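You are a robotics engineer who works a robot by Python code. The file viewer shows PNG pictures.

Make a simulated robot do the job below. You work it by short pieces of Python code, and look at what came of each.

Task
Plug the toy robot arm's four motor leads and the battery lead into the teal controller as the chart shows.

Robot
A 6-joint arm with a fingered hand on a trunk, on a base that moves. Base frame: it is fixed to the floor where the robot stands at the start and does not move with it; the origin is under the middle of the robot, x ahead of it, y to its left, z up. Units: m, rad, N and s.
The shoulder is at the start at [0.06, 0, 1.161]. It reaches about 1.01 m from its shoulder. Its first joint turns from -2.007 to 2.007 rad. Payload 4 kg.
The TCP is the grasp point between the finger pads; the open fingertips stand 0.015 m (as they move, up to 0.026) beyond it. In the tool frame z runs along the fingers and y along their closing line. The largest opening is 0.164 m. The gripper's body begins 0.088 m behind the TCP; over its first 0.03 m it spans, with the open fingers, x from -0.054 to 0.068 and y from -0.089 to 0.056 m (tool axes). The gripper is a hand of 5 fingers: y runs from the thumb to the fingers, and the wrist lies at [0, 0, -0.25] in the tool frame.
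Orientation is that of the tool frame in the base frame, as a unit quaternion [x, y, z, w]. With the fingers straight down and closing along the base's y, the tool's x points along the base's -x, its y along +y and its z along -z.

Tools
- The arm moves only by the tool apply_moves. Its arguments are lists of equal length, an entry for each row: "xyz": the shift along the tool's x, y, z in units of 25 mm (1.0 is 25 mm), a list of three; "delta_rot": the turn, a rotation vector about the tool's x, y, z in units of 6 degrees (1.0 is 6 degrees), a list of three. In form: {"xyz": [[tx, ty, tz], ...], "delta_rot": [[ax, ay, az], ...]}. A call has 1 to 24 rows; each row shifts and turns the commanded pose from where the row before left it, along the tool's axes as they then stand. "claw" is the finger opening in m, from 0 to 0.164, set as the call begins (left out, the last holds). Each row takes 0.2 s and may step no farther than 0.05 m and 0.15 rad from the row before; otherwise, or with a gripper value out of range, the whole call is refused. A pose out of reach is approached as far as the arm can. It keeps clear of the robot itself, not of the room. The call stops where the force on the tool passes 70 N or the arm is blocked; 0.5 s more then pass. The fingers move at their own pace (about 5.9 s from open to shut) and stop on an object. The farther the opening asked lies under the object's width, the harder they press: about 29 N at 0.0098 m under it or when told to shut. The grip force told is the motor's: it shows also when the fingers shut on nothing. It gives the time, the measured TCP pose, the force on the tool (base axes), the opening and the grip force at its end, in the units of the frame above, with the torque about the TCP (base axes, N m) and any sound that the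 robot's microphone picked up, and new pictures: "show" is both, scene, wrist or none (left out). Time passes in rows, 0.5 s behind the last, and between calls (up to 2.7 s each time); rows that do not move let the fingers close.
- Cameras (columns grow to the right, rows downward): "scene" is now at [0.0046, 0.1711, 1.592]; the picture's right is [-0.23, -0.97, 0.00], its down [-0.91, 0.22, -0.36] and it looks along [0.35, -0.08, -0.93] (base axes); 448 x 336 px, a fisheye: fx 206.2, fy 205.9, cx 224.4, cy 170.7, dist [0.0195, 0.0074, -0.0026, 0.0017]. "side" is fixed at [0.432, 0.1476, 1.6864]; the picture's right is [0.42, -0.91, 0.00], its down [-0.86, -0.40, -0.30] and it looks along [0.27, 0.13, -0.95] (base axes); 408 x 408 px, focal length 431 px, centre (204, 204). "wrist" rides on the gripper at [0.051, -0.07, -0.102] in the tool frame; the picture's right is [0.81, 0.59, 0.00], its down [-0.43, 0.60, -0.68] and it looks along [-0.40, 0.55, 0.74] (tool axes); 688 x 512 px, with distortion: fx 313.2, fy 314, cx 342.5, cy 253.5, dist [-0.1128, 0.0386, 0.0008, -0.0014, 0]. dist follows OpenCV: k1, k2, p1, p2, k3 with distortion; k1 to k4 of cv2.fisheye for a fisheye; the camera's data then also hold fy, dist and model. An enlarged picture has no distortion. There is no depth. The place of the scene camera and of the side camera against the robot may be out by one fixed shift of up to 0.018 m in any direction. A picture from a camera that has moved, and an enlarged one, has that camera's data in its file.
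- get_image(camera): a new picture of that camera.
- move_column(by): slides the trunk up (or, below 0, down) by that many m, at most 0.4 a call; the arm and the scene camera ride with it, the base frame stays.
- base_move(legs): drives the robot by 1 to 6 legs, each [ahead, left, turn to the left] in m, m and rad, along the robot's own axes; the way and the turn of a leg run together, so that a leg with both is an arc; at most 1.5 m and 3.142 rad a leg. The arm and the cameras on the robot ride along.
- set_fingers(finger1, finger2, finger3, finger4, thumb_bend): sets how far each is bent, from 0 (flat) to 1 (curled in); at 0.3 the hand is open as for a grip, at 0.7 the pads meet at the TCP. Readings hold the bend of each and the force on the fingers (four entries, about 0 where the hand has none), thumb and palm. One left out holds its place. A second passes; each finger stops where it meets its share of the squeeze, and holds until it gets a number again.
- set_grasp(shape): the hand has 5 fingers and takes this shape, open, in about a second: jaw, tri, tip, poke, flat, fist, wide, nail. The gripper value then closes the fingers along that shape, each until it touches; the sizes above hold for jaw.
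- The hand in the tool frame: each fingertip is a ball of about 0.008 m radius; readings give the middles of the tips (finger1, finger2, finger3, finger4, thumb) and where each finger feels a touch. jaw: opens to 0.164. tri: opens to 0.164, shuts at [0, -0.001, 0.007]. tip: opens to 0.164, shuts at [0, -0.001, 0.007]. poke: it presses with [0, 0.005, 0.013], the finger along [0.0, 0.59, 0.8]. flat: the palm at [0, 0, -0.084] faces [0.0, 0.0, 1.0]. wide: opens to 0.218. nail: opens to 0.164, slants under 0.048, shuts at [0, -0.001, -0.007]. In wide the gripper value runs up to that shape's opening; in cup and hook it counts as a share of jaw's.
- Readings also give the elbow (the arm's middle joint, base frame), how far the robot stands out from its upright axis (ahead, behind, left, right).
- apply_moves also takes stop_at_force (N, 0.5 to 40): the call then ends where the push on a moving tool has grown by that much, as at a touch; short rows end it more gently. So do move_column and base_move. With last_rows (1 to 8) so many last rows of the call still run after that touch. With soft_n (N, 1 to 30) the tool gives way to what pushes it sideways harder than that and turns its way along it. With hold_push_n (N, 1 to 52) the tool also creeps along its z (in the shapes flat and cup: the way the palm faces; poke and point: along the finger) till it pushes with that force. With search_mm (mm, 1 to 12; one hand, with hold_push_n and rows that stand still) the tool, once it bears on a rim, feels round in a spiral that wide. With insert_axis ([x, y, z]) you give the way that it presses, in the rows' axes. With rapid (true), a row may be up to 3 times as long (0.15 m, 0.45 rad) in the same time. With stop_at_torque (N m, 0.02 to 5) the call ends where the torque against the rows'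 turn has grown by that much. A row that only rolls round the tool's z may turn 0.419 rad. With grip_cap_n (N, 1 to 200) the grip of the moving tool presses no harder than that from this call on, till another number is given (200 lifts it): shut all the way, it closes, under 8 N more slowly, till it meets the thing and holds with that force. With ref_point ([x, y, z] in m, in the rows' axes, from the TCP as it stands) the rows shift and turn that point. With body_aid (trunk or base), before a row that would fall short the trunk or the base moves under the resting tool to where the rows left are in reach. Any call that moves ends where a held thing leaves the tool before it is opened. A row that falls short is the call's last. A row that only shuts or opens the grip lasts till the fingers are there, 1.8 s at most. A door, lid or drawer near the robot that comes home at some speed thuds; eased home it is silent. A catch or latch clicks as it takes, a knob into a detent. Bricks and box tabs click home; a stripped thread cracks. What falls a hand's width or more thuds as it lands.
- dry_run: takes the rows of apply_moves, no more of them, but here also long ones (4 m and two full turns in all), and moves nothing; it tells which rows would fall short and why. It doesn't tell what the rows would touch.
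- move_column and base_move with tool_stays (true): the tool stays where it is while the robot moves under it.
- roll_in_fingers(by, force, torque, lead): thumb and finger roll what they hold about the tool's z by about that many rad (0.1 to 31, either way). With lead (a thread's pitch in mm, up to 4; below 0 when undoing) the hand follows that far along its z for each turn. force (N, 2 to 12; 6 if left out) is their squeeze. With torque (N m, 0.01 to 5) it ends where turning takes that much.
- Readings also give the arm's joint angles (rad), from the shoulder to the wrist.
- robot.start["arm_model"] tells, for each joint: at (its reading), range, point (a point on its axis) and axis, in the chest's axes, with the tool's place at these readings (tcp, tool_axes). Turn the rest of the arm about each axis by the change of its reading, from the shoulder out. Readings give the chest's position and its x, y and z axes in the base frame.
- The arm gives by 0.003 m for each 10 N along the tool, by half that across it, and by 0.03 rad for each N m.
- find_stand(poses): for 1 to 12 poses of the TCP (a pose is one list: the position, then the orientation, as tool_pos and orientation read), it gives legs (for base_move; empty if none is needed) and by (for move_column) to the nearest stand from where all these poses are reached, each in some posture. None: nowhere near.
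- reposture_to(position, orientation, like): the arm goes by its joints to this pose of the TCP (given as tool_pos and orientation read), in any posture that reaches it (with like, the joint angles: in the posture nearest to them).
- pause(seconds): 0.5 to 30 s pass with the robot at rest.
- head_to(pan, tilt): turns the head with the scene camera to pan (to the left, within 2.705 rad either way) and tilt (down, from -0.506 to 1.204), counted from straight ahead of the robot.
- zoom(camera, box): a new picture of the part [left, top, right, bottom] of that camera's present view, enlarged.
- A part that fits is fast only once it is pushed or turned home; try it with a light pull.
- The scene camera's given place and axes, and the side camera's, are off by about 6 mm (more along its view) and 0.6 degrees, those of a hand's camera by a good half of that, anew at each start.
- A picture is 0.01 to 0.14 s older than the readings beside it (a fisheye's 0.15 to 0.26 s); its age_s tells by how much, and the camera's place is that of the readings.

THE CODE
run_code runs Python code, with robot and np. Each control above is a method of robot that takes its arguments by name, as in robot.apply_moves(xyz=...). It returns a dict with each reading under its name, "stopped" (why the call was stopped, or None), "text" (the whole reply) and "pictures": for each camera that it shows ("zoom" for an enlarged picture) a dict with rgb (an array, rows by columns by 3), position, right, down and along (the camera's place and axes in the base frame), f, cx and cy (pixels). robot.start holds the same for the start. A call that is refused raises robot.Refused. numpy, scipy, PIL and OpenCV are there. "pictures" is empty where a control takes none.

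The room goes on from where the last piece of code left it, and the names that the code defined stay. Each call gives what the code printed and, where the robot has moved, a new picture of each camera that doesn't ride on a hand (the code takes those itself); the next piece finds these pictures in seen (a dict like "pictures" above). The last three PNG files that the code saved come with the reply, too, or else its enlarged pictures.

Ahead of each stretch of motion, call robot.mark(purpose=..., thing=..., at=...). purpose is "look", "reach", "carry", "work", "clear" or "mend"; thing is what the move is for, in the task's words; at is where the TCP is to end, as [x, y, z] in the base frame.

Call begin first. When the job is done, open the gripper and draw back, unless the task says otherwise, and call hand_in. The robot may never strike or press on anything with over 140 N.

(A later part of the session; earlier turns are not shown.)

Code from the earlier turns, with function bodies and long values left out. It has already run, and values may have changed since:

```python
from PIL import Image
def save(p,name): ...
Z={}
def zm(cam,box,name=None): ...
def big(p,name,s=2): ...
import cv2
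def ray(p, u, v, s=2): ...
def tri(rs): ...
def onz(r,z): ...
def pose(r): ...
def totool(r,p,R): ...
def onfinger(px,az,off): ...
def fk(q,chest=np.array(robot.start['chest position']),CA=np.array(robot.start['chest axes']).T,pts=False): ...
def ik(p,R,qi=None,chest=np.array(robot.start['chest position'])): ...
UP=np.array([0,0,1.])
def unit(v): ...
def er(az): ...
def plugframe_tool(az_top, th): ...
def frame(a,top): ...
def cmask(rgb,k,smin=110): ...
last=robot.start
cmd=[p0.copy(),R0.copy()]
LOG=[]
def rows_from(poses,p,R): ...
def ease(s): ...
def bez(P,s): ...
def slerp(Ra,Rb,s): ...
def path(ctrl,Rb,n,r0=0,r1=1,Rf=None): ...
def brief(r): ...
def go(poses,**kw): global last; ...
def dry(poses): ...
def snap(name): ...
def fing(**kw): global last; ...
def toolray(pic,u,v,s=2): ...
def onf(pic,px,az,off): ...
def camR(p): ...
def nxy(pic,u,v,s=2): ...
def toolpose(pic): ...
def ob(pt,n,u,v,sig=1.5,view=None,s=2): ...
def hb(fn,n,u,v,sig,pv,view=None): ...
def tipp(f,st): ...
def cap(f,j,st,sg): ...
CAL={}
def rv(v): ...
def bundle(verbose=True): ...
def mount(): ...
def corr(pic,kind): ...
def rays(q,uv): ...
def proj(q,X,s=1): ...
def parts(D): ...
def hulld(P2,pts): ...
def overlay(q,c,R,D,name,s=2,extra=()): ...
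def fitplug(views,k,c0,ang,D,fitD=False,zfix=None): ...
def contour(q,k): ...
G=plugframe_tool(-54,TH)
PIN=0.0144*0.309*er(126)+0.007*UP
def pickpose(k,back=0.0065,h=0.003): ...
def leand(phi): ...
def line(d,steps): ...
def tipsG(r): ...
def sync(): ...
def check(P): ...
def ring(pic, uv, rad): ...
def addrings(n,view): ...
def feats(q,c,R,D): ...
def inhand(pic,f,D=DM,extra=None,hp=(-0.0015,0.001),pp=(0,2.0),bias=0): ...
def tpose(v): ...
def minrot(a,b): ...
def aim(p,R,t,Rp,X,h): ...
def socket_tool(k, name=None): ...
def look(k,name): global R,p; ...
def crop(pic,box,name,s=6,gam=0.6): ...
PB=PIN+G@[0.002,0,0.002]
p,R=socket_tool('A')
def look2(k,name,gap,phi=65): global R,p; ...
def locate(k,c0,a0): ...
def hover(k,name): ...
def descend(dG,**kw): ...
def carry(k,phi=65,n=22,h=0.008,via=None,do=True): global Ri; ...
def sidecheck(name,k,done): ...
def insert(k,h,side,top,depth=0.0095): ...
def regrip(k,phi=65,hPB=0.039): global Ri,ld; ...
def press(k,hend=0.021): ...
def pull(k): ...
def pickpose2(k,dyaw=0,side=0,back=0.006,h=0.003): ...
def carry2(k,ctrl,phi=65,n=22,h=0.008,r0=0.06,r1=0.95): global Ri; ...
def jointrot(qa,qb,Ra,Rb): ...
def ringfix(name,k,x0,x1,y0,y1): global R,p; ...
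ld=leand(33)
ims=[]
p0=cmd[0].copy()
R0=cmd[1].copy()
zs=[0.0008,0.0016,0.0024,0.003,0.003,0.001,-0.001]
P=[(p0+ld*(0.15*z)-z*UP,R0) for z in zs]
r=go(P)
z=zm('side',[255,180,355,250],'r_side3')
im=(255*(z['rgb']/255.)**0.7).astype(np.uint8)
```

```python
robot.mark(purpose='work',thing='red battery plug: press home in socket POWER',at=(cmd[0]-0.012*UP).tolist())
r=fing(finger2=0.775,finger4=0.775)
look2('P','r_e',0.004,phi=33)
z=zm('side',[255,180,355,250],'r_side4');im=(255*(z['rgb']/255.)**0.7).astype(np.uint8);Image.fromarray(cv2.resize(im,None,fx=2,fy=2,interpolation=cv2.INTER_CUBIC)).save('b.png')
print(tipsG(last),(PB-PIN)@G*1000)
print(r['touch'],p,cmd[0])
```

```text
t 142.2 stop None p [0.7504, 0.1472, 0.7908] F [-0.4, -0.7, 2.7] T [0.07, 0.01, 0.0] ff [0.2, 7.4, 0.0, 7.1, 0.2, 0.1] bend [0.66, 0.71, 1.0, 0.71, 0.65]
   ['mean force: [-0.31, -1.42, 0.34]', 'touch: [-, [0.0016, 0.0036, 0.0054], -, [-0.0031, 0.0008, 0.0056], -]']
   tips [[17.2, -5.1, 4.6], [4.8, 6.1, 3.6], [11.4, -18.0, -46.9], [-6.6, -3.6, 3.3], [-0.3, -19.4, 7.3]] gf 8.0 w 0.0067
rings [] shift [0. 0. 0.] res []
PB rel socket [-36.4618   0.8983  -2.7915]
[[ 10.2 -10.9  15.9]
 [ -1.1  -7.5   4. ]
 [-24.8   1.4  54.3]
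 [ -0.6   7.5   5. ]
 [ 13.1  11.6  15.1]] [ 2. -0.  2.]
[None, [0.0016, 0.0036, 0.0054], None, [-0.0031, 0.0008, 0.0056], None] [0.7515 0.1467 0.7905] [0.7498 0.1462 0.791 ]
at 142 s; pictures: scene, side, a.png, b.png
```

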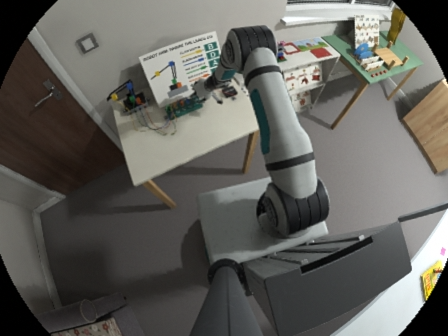

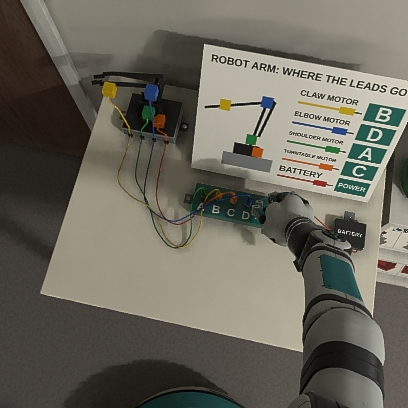

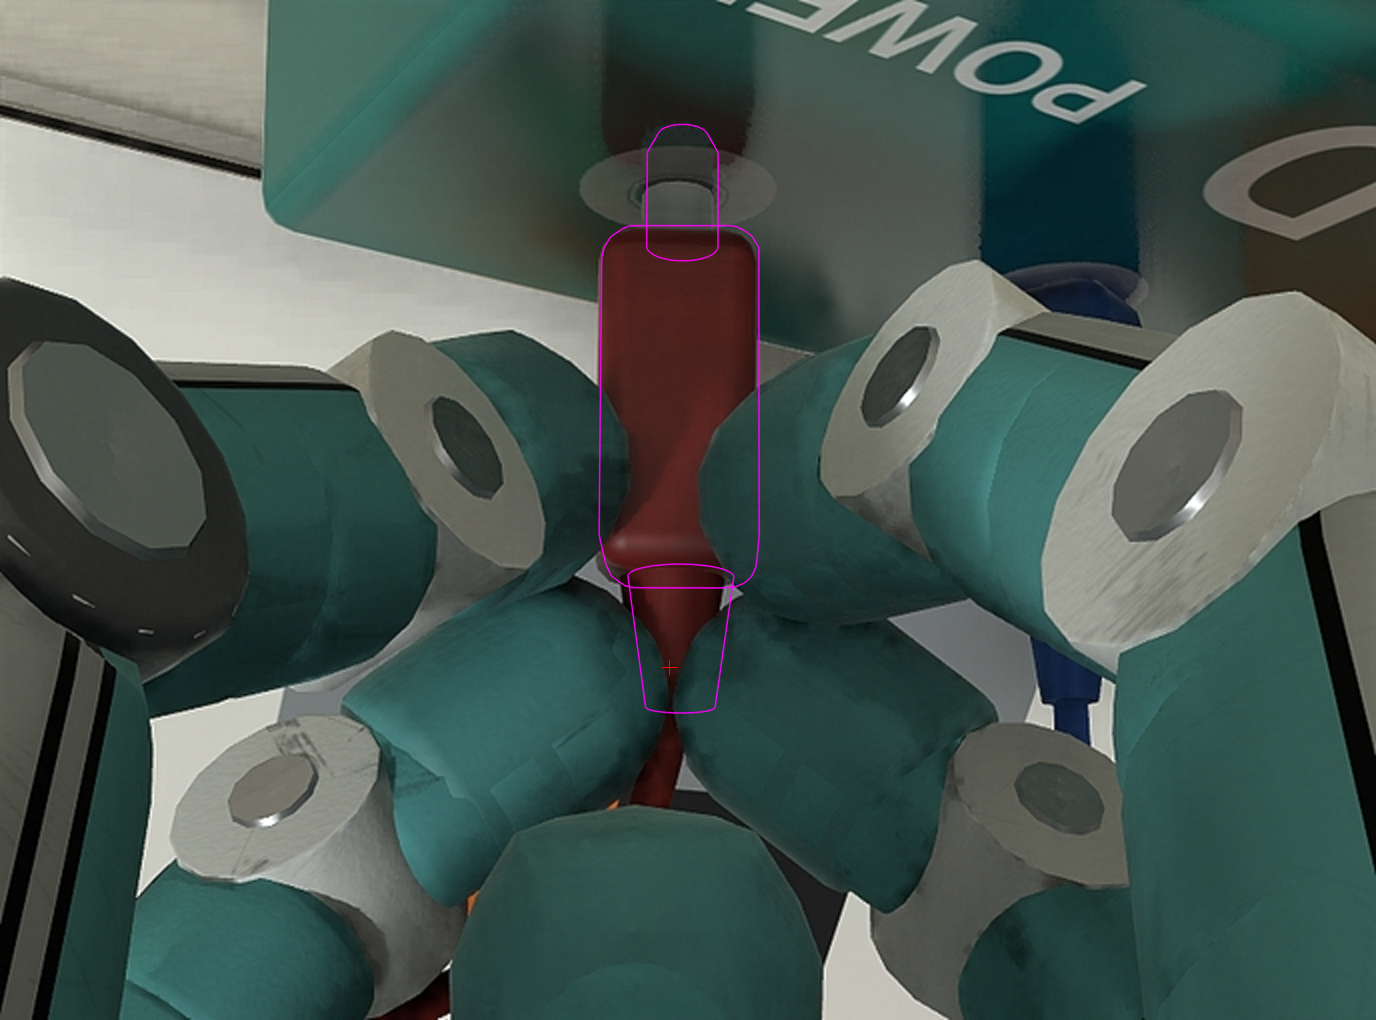

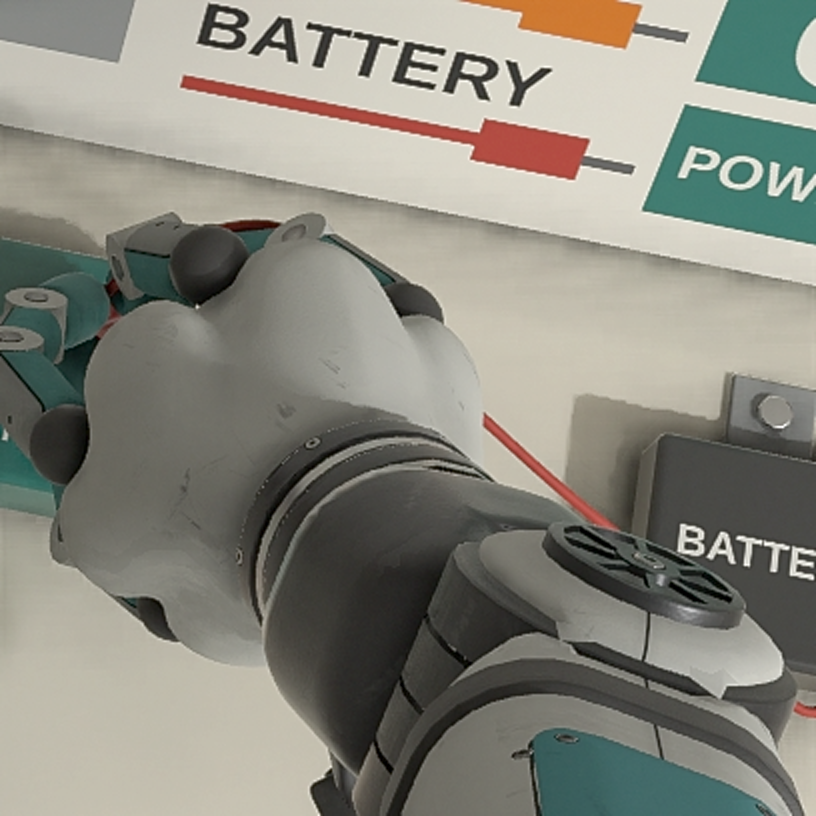

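```python
for clk,k in [(35.4,'A'),(38.2,'A'),(62.8,'B'),(64.9,'B'),(84.9,'C'),(87.2,'C'),(107.0,'D'),(109.1,'D'),(142.2,'P')]:
    r_=min(LOG,key=lambda x:abs(x['clock']-clk));pp,RR_=pose(r_)
    tc=np.array([r_['touch'][1],r_['touch'][3]])
    print(k,clk,'socket',((RR_.T@(CAL['X'+k]-pp)-PIN)@G*1000).round(1),'touch',((tc-PIN)@G*1000).round(1).tolist(),'tips',tipsG(r_)[[1,3]].tolist(),'F',(np.array(r_['force'])@RR_@G).round(1))
p_,R_=p,R
ringfix('r_e','P',579,777,146,None)
print(p,p_)
```

```text
A 35.4 socket [44.3  0.1  1.9] touch [[2.2, -1.8, 3.7], [3.0, 2.8, 4.5]] tips [[-0.4, -7.2, 4.7], [0.1, 8.7, 4.3]] F [-2.7  0.3  0.4]
A 38.2 socket [29.7 -0.1 -1.5] touch [[-0.1, -3.5, -0.8], [-0.8, 3.8, 0.7]] tips [[-2.6, -7.9, -0.2], [-2.0, 9.0, 1.8]] F [-15.1  -2.8  -0.3]
B 62.8 socket [40.9 -0.4  1.6] touch [[0.2, -3.1, 3.8], [-0.4, 2.3, 3.4]] tips [[-1.0, -8.5, 5.1], [-0.7, 8.2, 2.9]] F [-2.8  0.8  1.1]
B 64.9 socket [31.7  1.  -0.1] touch [[0.6, -4.3, -0.2], [-1.6, 3.2, 0.7]] tips [[-2.0, -7.4, 2.0], [-2.7, 8.9, 1.7]] F [-14.1  -1.5   0.2]
C 84.9 socket [42.2  1.3  1.7] touch [[0.1, -2.0, 3.2], [1.4, 2.8, 3.6]] tips [[-1.3, -8.4, 4.4], [-0.3, 9.3, 4.5]] F [-2.7  0.1 -0. ]
C 87.2 socket [30.9  0.6  0.2] touch [[1.6, -4.5, -0.8], [-0.1, 3.7, 1.1]] tips [[-2.4, -8.1, 2.1], [-1.5, 8.8, 2.6]] F [-15.2  -0.6   0.3]
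D 107.0 socket [43.5 -0.8  3.6] touch [[0.1, -2.5, 3.6], [1.5, 2.4, 4.5]] tips [[-0.3, -9.0, 4.4], [-1.3, 8.0, 3.9]] F [-2.9 -0.5  0.9]
D 109.1 socket [31.8 -0.4 -0.2] touch [[0.4, -3.4, -1.9], [0.9, 3.7, -0.6]] tips [[-3.4, -8.0, 1.6], [-1.5, 7.7, 3.0]] F [-14.7  -2.2   1.4]
P 142.2 socket [38.8  0.2  4.5] touch [[0.4, -3.4, 2.9], [0.2, 2.0, 2.4]] tips [[-1.1, -7.5, 4.0], [-0.6, 7.5, 5.0]] F [-2.7  0.2  0.8]
shift [-0.26 -0.7  -0.23] [ 0.4 -0.4  0.   0. ] hole-tip [10.2523 -0.0029  0.3666] PB [-36.6843   0.5998  -3.4765]
[0.7517 0.1474 0.7907] [0.7515 0.1467 0.7905]
at 142 s; pictures: none, as the robot has not moved
```

```python
p0=cmd[0].copy();R0=cmd[1].copy();pS=p0+0.002*ld;sd=R0@G[:,1]
h0=(p0+R0@PB-CAL['XP'])[2];print(h0,(p0+R0@PB-CAL['XP'])@R0@G*1000)
zs=np.r_[0.0005,np.linspace(0,h0-0.021,10)[1:]]
P=[(p0+ld*0.002*min(1,(i+1)/2)-z*UP+(ld*0.18-sd*0.06)*max(0,z-0.003),R0) for i,z in enumerate(zs)]
robot.mark(purpose='work',thing='red battery plug: press home in socket POWER',at=P[-1][0].tolist())
r=go(P,stop_at_force=22)
print([l for l in r['text'].split('\n') if 'heard' in l])
look2('P','r_f',0.0,phi=33)
print(tipsG(last))
```

```text
0.03700000916190771 [-37.  -0.  -1.]
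t 144.5 stop None p [0.7476, 0.1436, 0.7828] F [-0.7, -2.1, 17.4] T [0.1, -0.1, 0.0] ff [0.0, 13.5, 0.1, 13.6, 0.0, 0.0] bend [0.65, 0.7, 1.0, 0.71, 0.65]
   ['touch: [-, [0.0006, 0.0062, 0.0069], -, [-0.0054, 0.0016, 0.007], -]', "joints allow a turn about the tool's z of: [5.76, -0.175]", 'heard: snap']
   err mm [ 1.3369 -0.0325  7.7553] deg [ 0.5972 -0.8781 -0.2232]
['heard: snap']
rings [] shift [0. 0. 0.] res []
PB rel socket [-28.024    1.069    1.5338]
[[ 11.5 -11.   13.7]
 [ -2.1  -8.9   1.7]
 [-24.8   1.4  54.3]
 [ -2.5   7.    0.9]
 [ 12.8  10.2  14.5]]
at 145 s; pictures: scene, side, a.png
```

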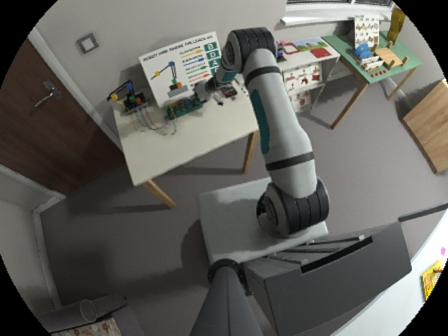

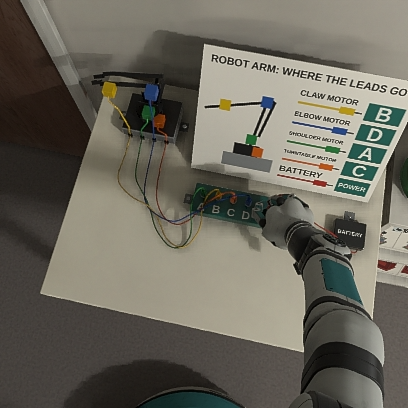

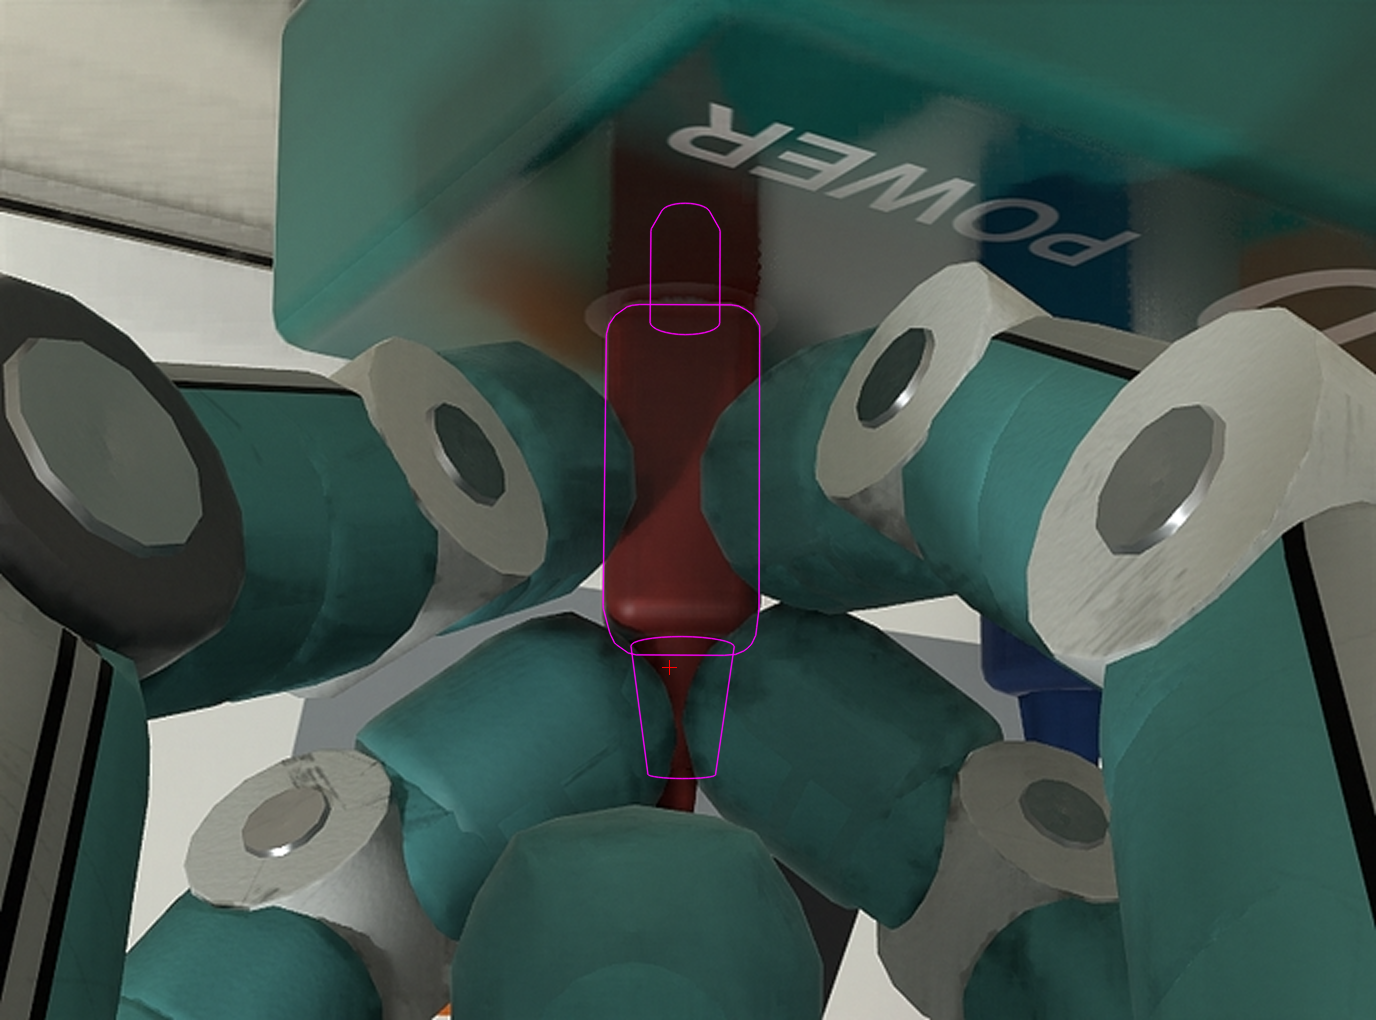

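```python
pS=pS+0.0005*UP
r=pull('r')
print(r['text'])
look2('P','r_g',0.0,phi=33)
```

```text
t 146.2 stop None p [0.7488, 0.144, 0.7903] F [-0.1, -1.5, -0.1] T [0.0, 0.0, -0.02] ff [0.0, 5.4, 0.0, 5.7, 0.0, 0.0] bend [0.65, 0.72, 1.0, 0.72, 0.65]
   ['mean force: [-0.53, -1.36, 0.13]', 'touch: [-, [0.0013, 0.0029, 0.0097], -, [-0.0034, 0.0012, 0.0099], -]', "joints allow a turn about the tool's z of: [5.76, -0.175]"]
   err mm [ 0.3515 -0.7762 -2.2448] deg [ 0.1397 -0.2053 -0.2586]
clock: 146.2
tool_pos: [0.7488, 0.144, 0.7903]
orientation: [0.067, 0.937, 0.263, 0.222]
force: [-0.1, -1.5, -0.1]
mean force: [-0.53, -1.36, 0.13]
wrist_torque: [0.0, 0.0, -0.02]
gripper_width: 0.0068
gripper_force: 5.9
shape: fingers
bend: [0.65, 0.72, 1.0, 0.72, 0.65]
finger forces: [0.0, 5.4, 0.0, 5.7, 0.0, 0.0]
fingertips: [[0.0168, -0.0044, 0.007], [0.0053, 0.0038, 0.0033], [0.0114, -0.018, -0.0469], [-0.0049, -0.0026, 0.0024], [0.0005, -0.0181, 0.0075]]
touch: [-, [0.0013, 0.0029, 0.0097], -, [-0.0034, 0.0012, 0.0099], -]
joint angles: [-0.049, 1.045, 0.0, 1.532, 1.559, 0.457, -2.806]
elbow: [0.3839, 0.0143, 1.3089]
joints allow a turn about the tool's z of: [5.76, -0.175]
trunk travel left (down, up): [-0.689, 0.301]
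robot x, y, heading: [-0.0044, -0.0037, -0.001]
stands out: [0.782, 0.308, 0.308, 0.308]
chest position: [0.0017, 0.0009, 1.1604]
chest axes: [[1.0, -0.0001, -0.0024], [0.0001, 1.0, -0.001], [0.0024, 0.001, 1.0]]
head pan, tilt: [-0.236, 1.201]
rings [] shift [0. 0. 0.] res []
PB rel socket [-35.8553   0.909   -0.2577]
at 146 s; pictures: scene, side, a.png
```

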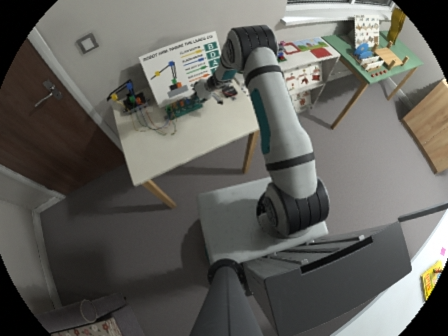

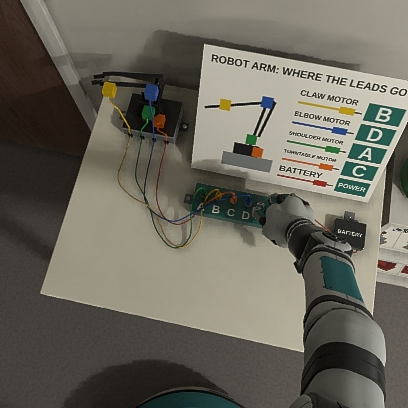

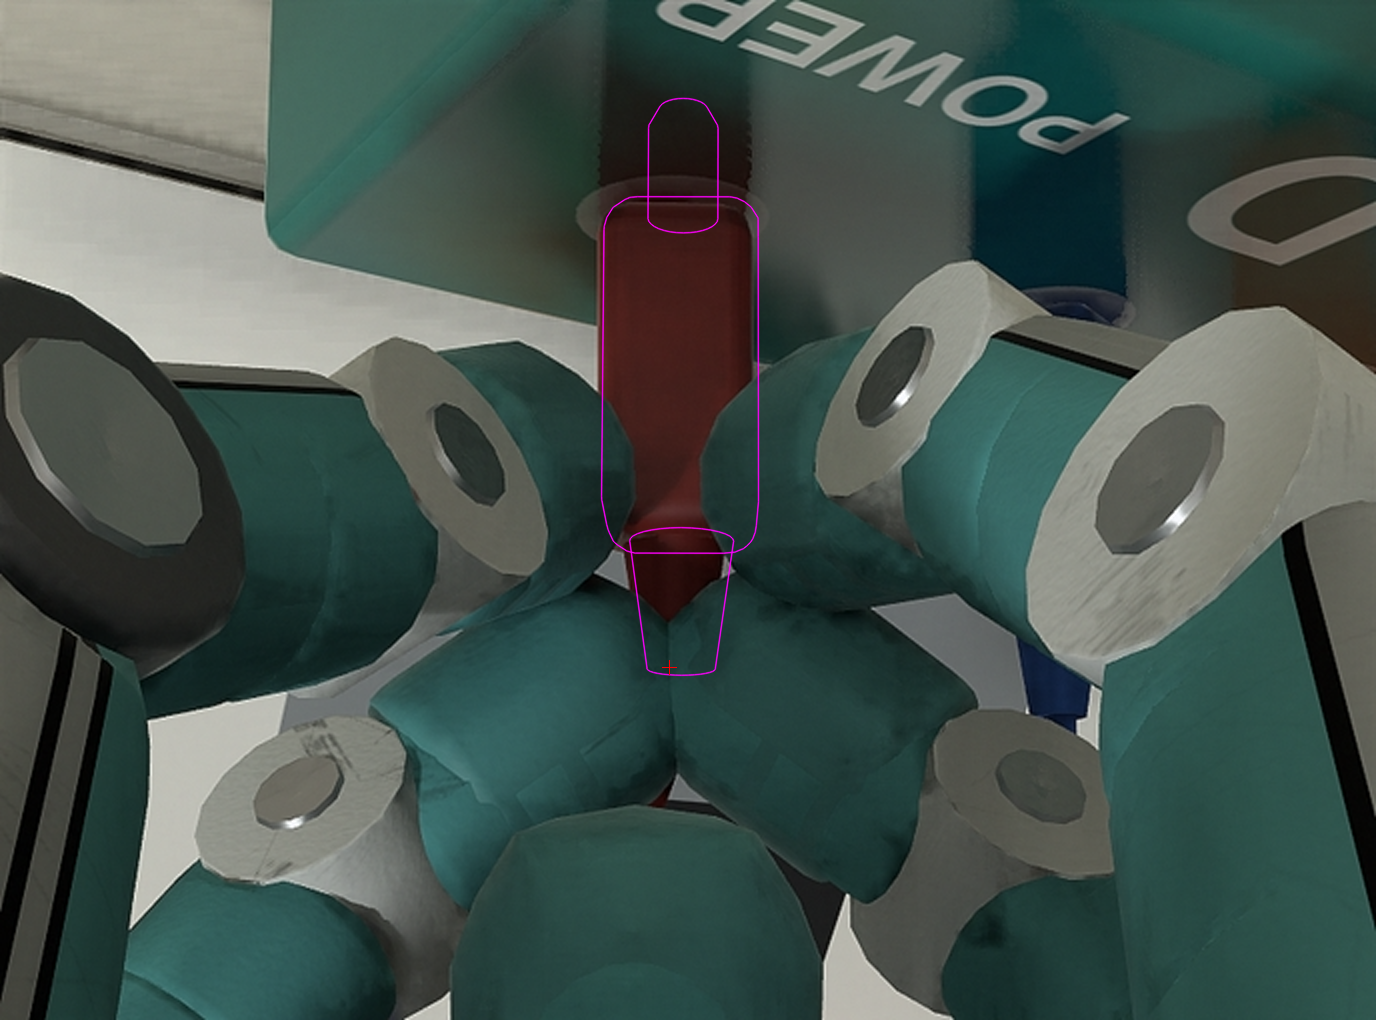

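```python
p0=cmd[0].copy();R0=cmd[1].copy()
pa=np.array([0.675,0.115,0.825]);pb=np.array([0.56,0.03,0.95])
P1=path([p0+0.035*ld+0.002*UP,p0+np.array([-0.055,-0.025,0.008]),pa],R0,9)
check(P1)
cmd[0]=pa.copy()
Rb=rv(np.array([0,0,-0.3]))@R0
P2=path([pa+[-0.04,-0.01,0.05],pb],Rb,14)
cmd[0]=p0
check(P2)
print(dry(P1+P2))
```

```text
[0.746 0.142 0.793] [-0.05  1.05  1.52  1.53  0.46 -2.78] 0.0 chart 0.091 low 0.785
[0.739 0.136 0.794] [-0.04  1.03  1.56  1.55  0.46 -2.81] 0.0 chart 0.098 low 0.786
[0.729 0.13  0.795] [-0.03  1.01  1.6   1.59  0.47 -2.86] 0.0 chart 0.109 low 0.787
[0.716 0.124 0.798] [-0.02  0.98  1.65  1.63  0.47 -2.92] 0.0 chart 0.122 low 0.79
[0.703 0.121 0.803] [-0.01  0.95  1.71  1.66  0.48 -2.97] 0.0 chart 0.136 low 0.795
[0.691 0.118 0.809] [-0.    0.92  1.76  1.69  0.48 -3.  ] 0.0 chart 0.149 low 0.802
[0.683 0.117 0.817] [-0.    0.89  1.8   1.71  0.48 -3.02] 0.0 chart 0.161 low 0.809
[0.677 0.115 0.823] [ 0.    0.87  1.82  1.71  0.49 -3.03] 0.0 chart 0.169 low 0.815
[0.675 0.115 0.825] [ 0.    0.86  1.83  1.71  0.49 -3.03] 0.0 chart 0.172 low 0.817
[0.674 0.115 0.826] [ 0.    0.85  1.84  1.72  0.49 -3.03] 0.0 chart 0.173 low 0.819
[0.67  0.114 0.831] [ 0.    0.83  1.86  1.74  0.48 -3.04] 0.0 chart 0.179 low 0.823
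[0.665 0.112 0.837] [-0.    0.81  1.89  1.77  0.47 -3.06] 0.0 chart 0.188 low 0.829
[0.658 0.108 0.846] [ 0.    0.77  1.93  1.8   0.46 -3.07] 0.0 chart 0.2 low 0.838
[0.649 0.104 0.856] [ 0.    0.73  1.98  1.84  0.46 -3.09] 0.0 chart 0.215 low 0.848
[0.638 0.097 0.868] [ 0.01  0.68  2.04  1.88  0.45 -3.11] 0.0 chart 0.232 low 0.86
[0.626 0.089 0.881] [ 0.02  0.62  2.09  1.91  0.44 -3.12] 0.0 chart 0.252 low 0.873
[0.614 0.079 0.895] [ 0.03  0.56  2.15  1.93  0.43 -3.12] 0.0 chart 0.272 low 0.887
[0.601 0.068 0.908] [ 0.05  0.5   2.21  1.94  0.43 -3.12] 0.0 chart 0.293 low 0.901
[0.588 0.057 0.921] [ 0.07  0.45  2.26  1.93  0.42 -3.11] 0.0 chart 0.313 low 0.913
[0.577 0.047 0.933] [ 0.09  0.4   2.3   1.91  0.42 -3.08] 0.0 chart 0.331 low 0.925
[0.568 0.038 0.942] [ 0.11  0.35  2.33  1.89  0.41 -3.06] 0.0 chart 0.346 low 0.934
[0.562 0.032 0.948] [ 0.13  0.32  2.35  1.87  0.41 -3.04] 0.0 chart 0.355 low 0.94
[0.56 0.03 0.95] [ 0.13  0.31  2.36  1.87  0.41 -3.03] 0.0 chart 0.359 low 0.942
max step 21.564006905005492 mm 0.031924198250728904 rad
would fall short: row 13 (row 13: joint 6 at its end (1 is at the shoulder); short by 0.012 m and 0.035 rad; another posture of the arm reaches the last pose; with body_aid the robot looks for a place from which the rows are in reach)
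fingertips at the last pose, as now bent (base frame): [[0.548, 0.036, 0.934], [0.558, 0.036, 0.946], [0.519, 0.007, 0.97], [0.563, 0.025, 0.947], [0.558, 0.017, 0.933]]
None
at 146 s; pictures: scene, side
```

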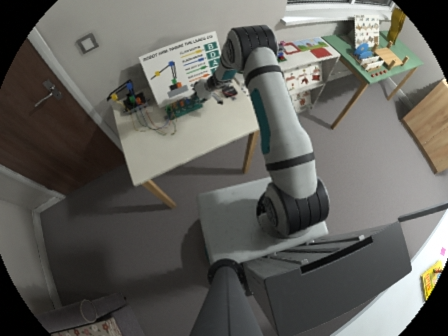

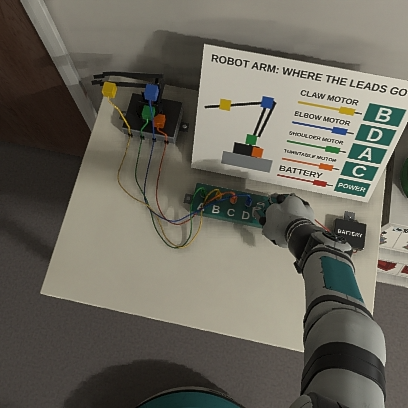

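```python
Ra=rv(np.array([0,0.15,0]))@R0;Rb=rv(np.array([0,0.45,0]))@R0
P1=path([p0+0.035*ld+0.002*UP,p0+np.array([-0.055,-0.025,0.008]),pa],Ra,9,0.15,1)
cmd[0],cmd[1]=pa.copy(),Ra
P2=path([pa+[-0.04,-0.01,0.05],pb],Rb,14)
cmd[0],cmd[1]=p0,R0
check((P1+P2)[::2])
dry(P1+P2)
```

```text
[0.746 0.142 0.793] [-0.05  1.05  1.52  1.53  0.46 -2.78] 0.0 chart 0.091 low 0.785
[0.729 0.13  0.795] [-0.03  1.01  1.59  1.53  0.47 -2.8 ] 0.0 chart 0.108 low 0.788
[0.703 0.121 0.803] [-0.01  0.96  1.66  1.44  0.48 -2.71] 0.0 chart 0.132 low 0.796
[0.683 0.117 0.817] [-0.    0.9   1.72  1.33  0.5  -2.6 ] 0.0 chart 0.155 low 0.811
[0.675 0.115 0.825] [ 0.    0.87  1.74  1.28  0.5  -2.54] 0.0 chart 0.165 low 0.82
[0.67  0.114 0.831] [ 0.    0.85  1.75  1.24  0.51 -2.49] 0.0 chart 0.171 low 0.826
[0.658 0.108 0.846] [ 0.01  0.8   1.78  1.13  0.54 -2.38] 0.0 chart 0.188 low 0.841
[0.638 0.097 0.868] [ 0.04  0.73  1.82  1.    0.59 -2.25] 0.0 chart 0.215 low 0.865
[0.614 0.079 0.895] [ 0.07  0.65  1.87  0.88  0.66 -2.14] 0.0 chart 0.25 low 0.892
[0.588 0.057 0.921] [ 0.12  0.57  1.91  0.77  0.75 -2.05] 0.0 chart 0.286 low 0.92
[0.568 0.038 0.942] [ 0.16  0.51  1.94  0.7   0.81 -2.01] 0.0 chart 0.315 low 0.941
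[0.56 0.03 0.95] [ 0.18  0.49  1.95  0.68  0.84 -1.99] 0.0 chart 0.326 low 0.949
max step 21.564006905005492 mm 0.03192419825072889 rad
every row is in reach
fingertips at the last pose, as now bent (base frame): [[0.542, 0.033, 0.94], [0.555, 0.035, 0.947], [0.54, -0.004, 0.982], [0.563, 0.027, 0.944], [0.555, 0.017, 0.933]]
at 146 s; pictures: scene, side
```

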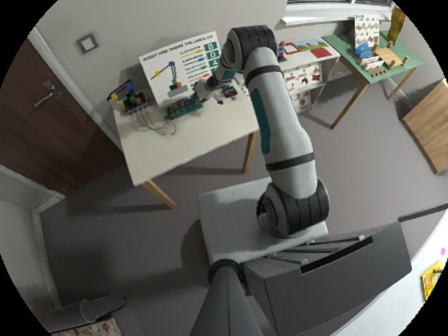

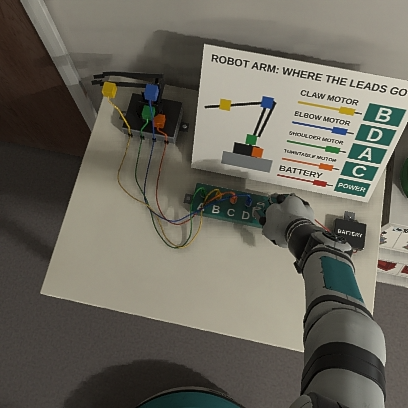

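```python
robot.mark(purpose='clear',thing='red battery plug',at=pb.tolist())
fing(finger2=0.66,finger4=0.67)
r=go(P1,stop_at_force=5)
w=snap('end1');Image.fromarray(w['rgb']).resize((1032,768),Image.BICUBIC).save('a.png')
z=zm('side',[175,150,385,290],'end1s');im=(255*(z['rgb']/255.)**0.8).astype(np.uint8);Image.fromarray(cv2.resize(im,None,fx=2.5,fy=2.5,interpolation=cv2.INTER_CUBIC)).save('b.png')
```

```text
t 147.1 stop None p [0.7476, 0.1449, 0.7906] F [0.0, -0.2, 0.7] T [0.01, 0.01, -0.02] ff [0.1, 0.0, 0.0, 0.0, 0.0, 0.0] bend [0.65, 0.66, 1.0, 0.67, 0.65]
   ['mean force: [-0.31, -0.25, -0.15]']
   tips [[16.8, -4.4, 7.0], [11.1, 13.3, 6.3], [11.4, -18.0, -46.9], [-14.1, -6.2, 5.9], [0.5, -18.1, 7.5]] gf 0.1 w 0.0068
t 151.2 stop None p [0.6766, 0.1148, 0.8229] F [1.2, -0.7, 0.2] T [0.0, 0.02, 0.03] ff [0.1, 0.0, 0.0, 0.0, 0.0, 0.1] bend [0.65, 0.66, 1.0, 0.67, 0.65]
   ["joints allow a turn about the tool's z of: [5.585, -0.349]"]
   err mm [ 1.6 -0.2 -2.1] deg [ 0.3378 -0.2867 -0.4423]
at 151 s; pictures: scene, side, a.png, b.png
```

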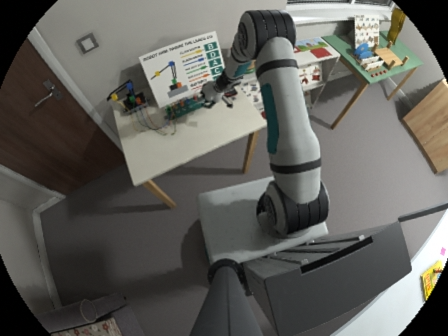

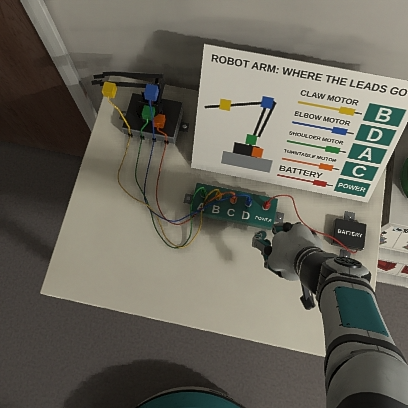

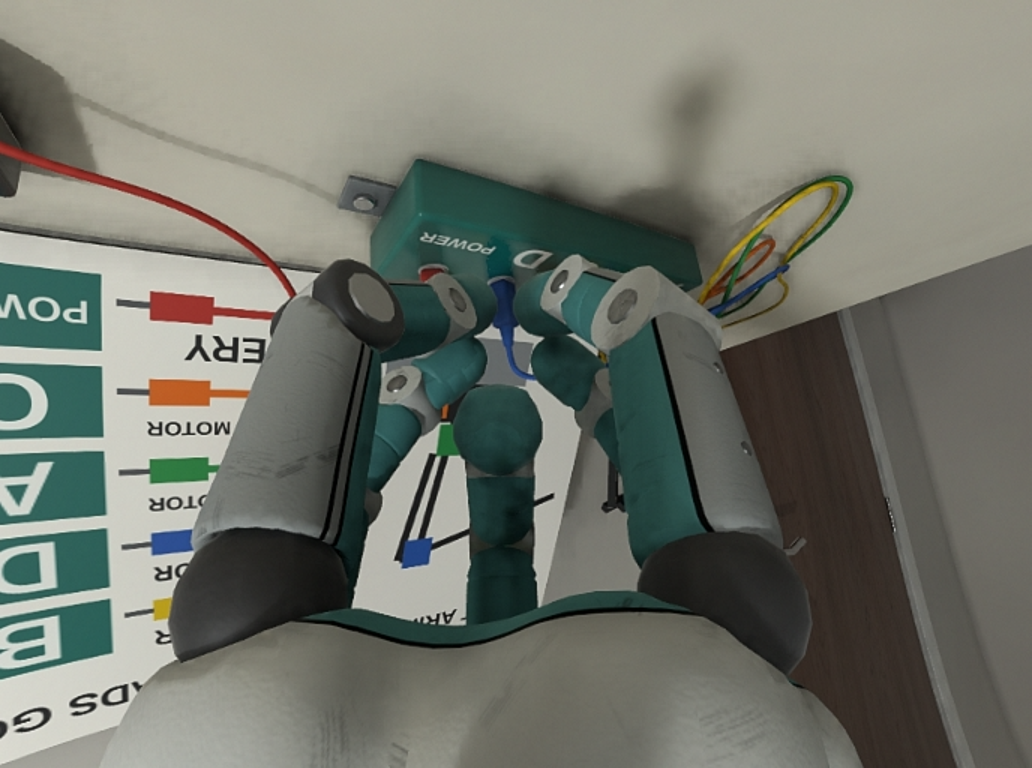

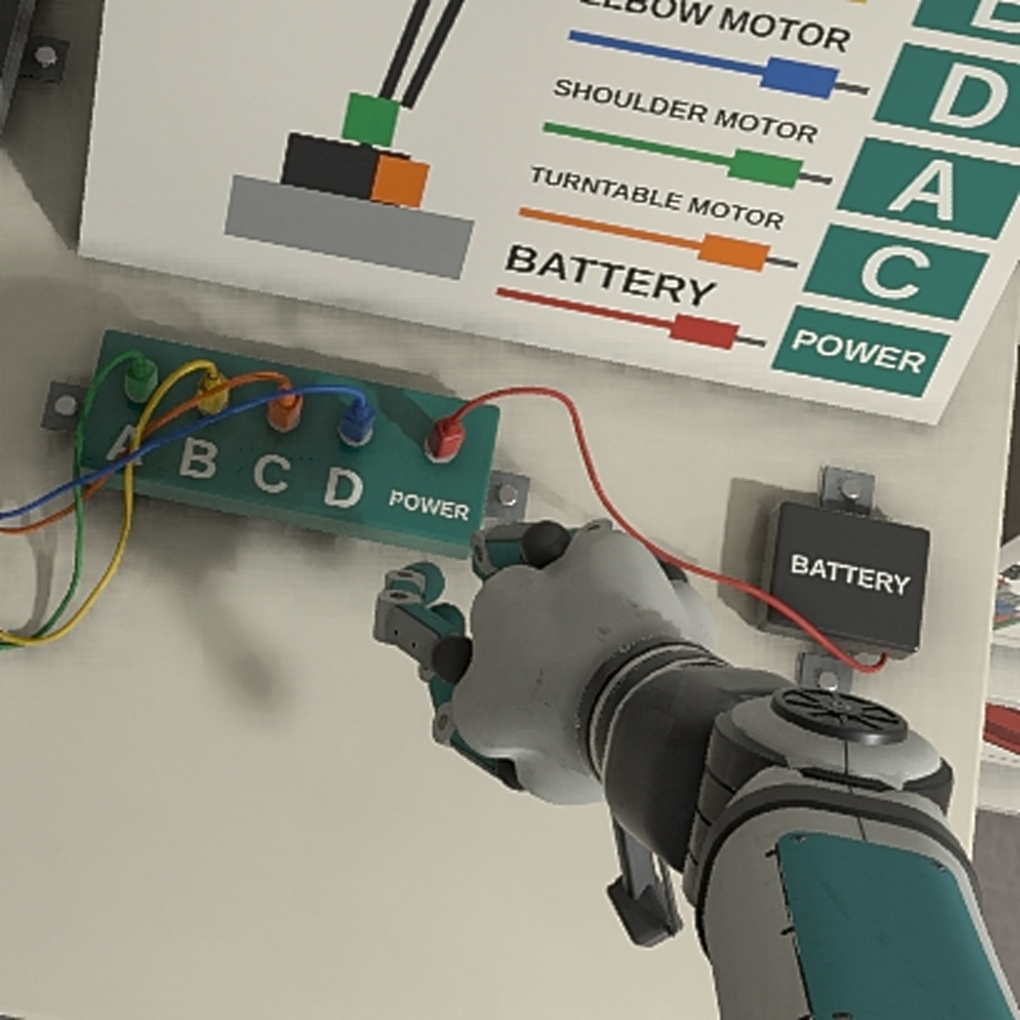

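```python
robot.mark(purpose='clear',thing='controller with all five leads plugged in',at=pb.tolist())
r=go(P2,claw=0.10)
print(r['gripper_width'],r['bend'],[l for l in r['text'].split('\n') if 'heard' in l])
w=snap('end2');q=corr(w,'w')
uv=proj(q,np.array([CAL['X'+k]+h*UP for k in 'ABCDP' for h in (-0.01,0.045)]));print(uv.round())
box=[int(uv[:,0].min()-20),int(uv[:,1].min()-20),int(uv[:,0].max()+20),int(uv[:,1].max()+15)]
z=zm('wrist',box,'end2w');im=(255*(z['rgb']/255.)**0.7).astype(np.uint8);Image.fromarray(cv2.resize(im[::-1,::-1].copy(),None,fx=2,fy=2,interpolation=cv2.INTER_CUBIC)).save('a.png')
z=zm('side',[185,170,285,235],'end2s');im=(255*(z['rgb']/255.)**0.7).astype(np.uint8);Image.fromarray(cv2.resize(im,None,fx=3,fy=3,interpolation=cv2.INTER_CUBIC)).save('b.png')
z=zm('scene',[158,86,212,124],'end2c');im=(255*(z['rgb']/255.)**0.8).astype(np.uint8);Image.fromarray(cv2.resize(im,None,fx=3,fy=3,interpolation=cv2.INTER_CUBIC)).save('c.png')
```

```text
t 154.3 stop None p [0.5608, 0.0294, 0.9473] F [-0.1, -0.5, 0.1] T [0.03, -0.02, 0.01] ff [0.1, 0.0, 0.0, 0.0, 0.0, 0.0] bend [0.46, 0.46, 0.46, 0.46, 0.46]
   ["joints allow a turn about the tool's z of: [4.887, -0.873]"]
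   err mm [ 0.8 -0.6 -2.7] deg [ 0.2992 -0.4508 -0.2414]
0.0996 [0.46, 0.46, 0.46, 0.46, 0.46] []
[[348. 203.]
 [360. 232.]
 [331. 202.]
 [342. 231.]
 [311. 201.]
 [322. 231.]
 [290. 199.]
 [300. 231.]
 [264. 197.]
 [272. 230.]]
at 154 s; pictures: scene, side, a.png, b.png, c.png
```

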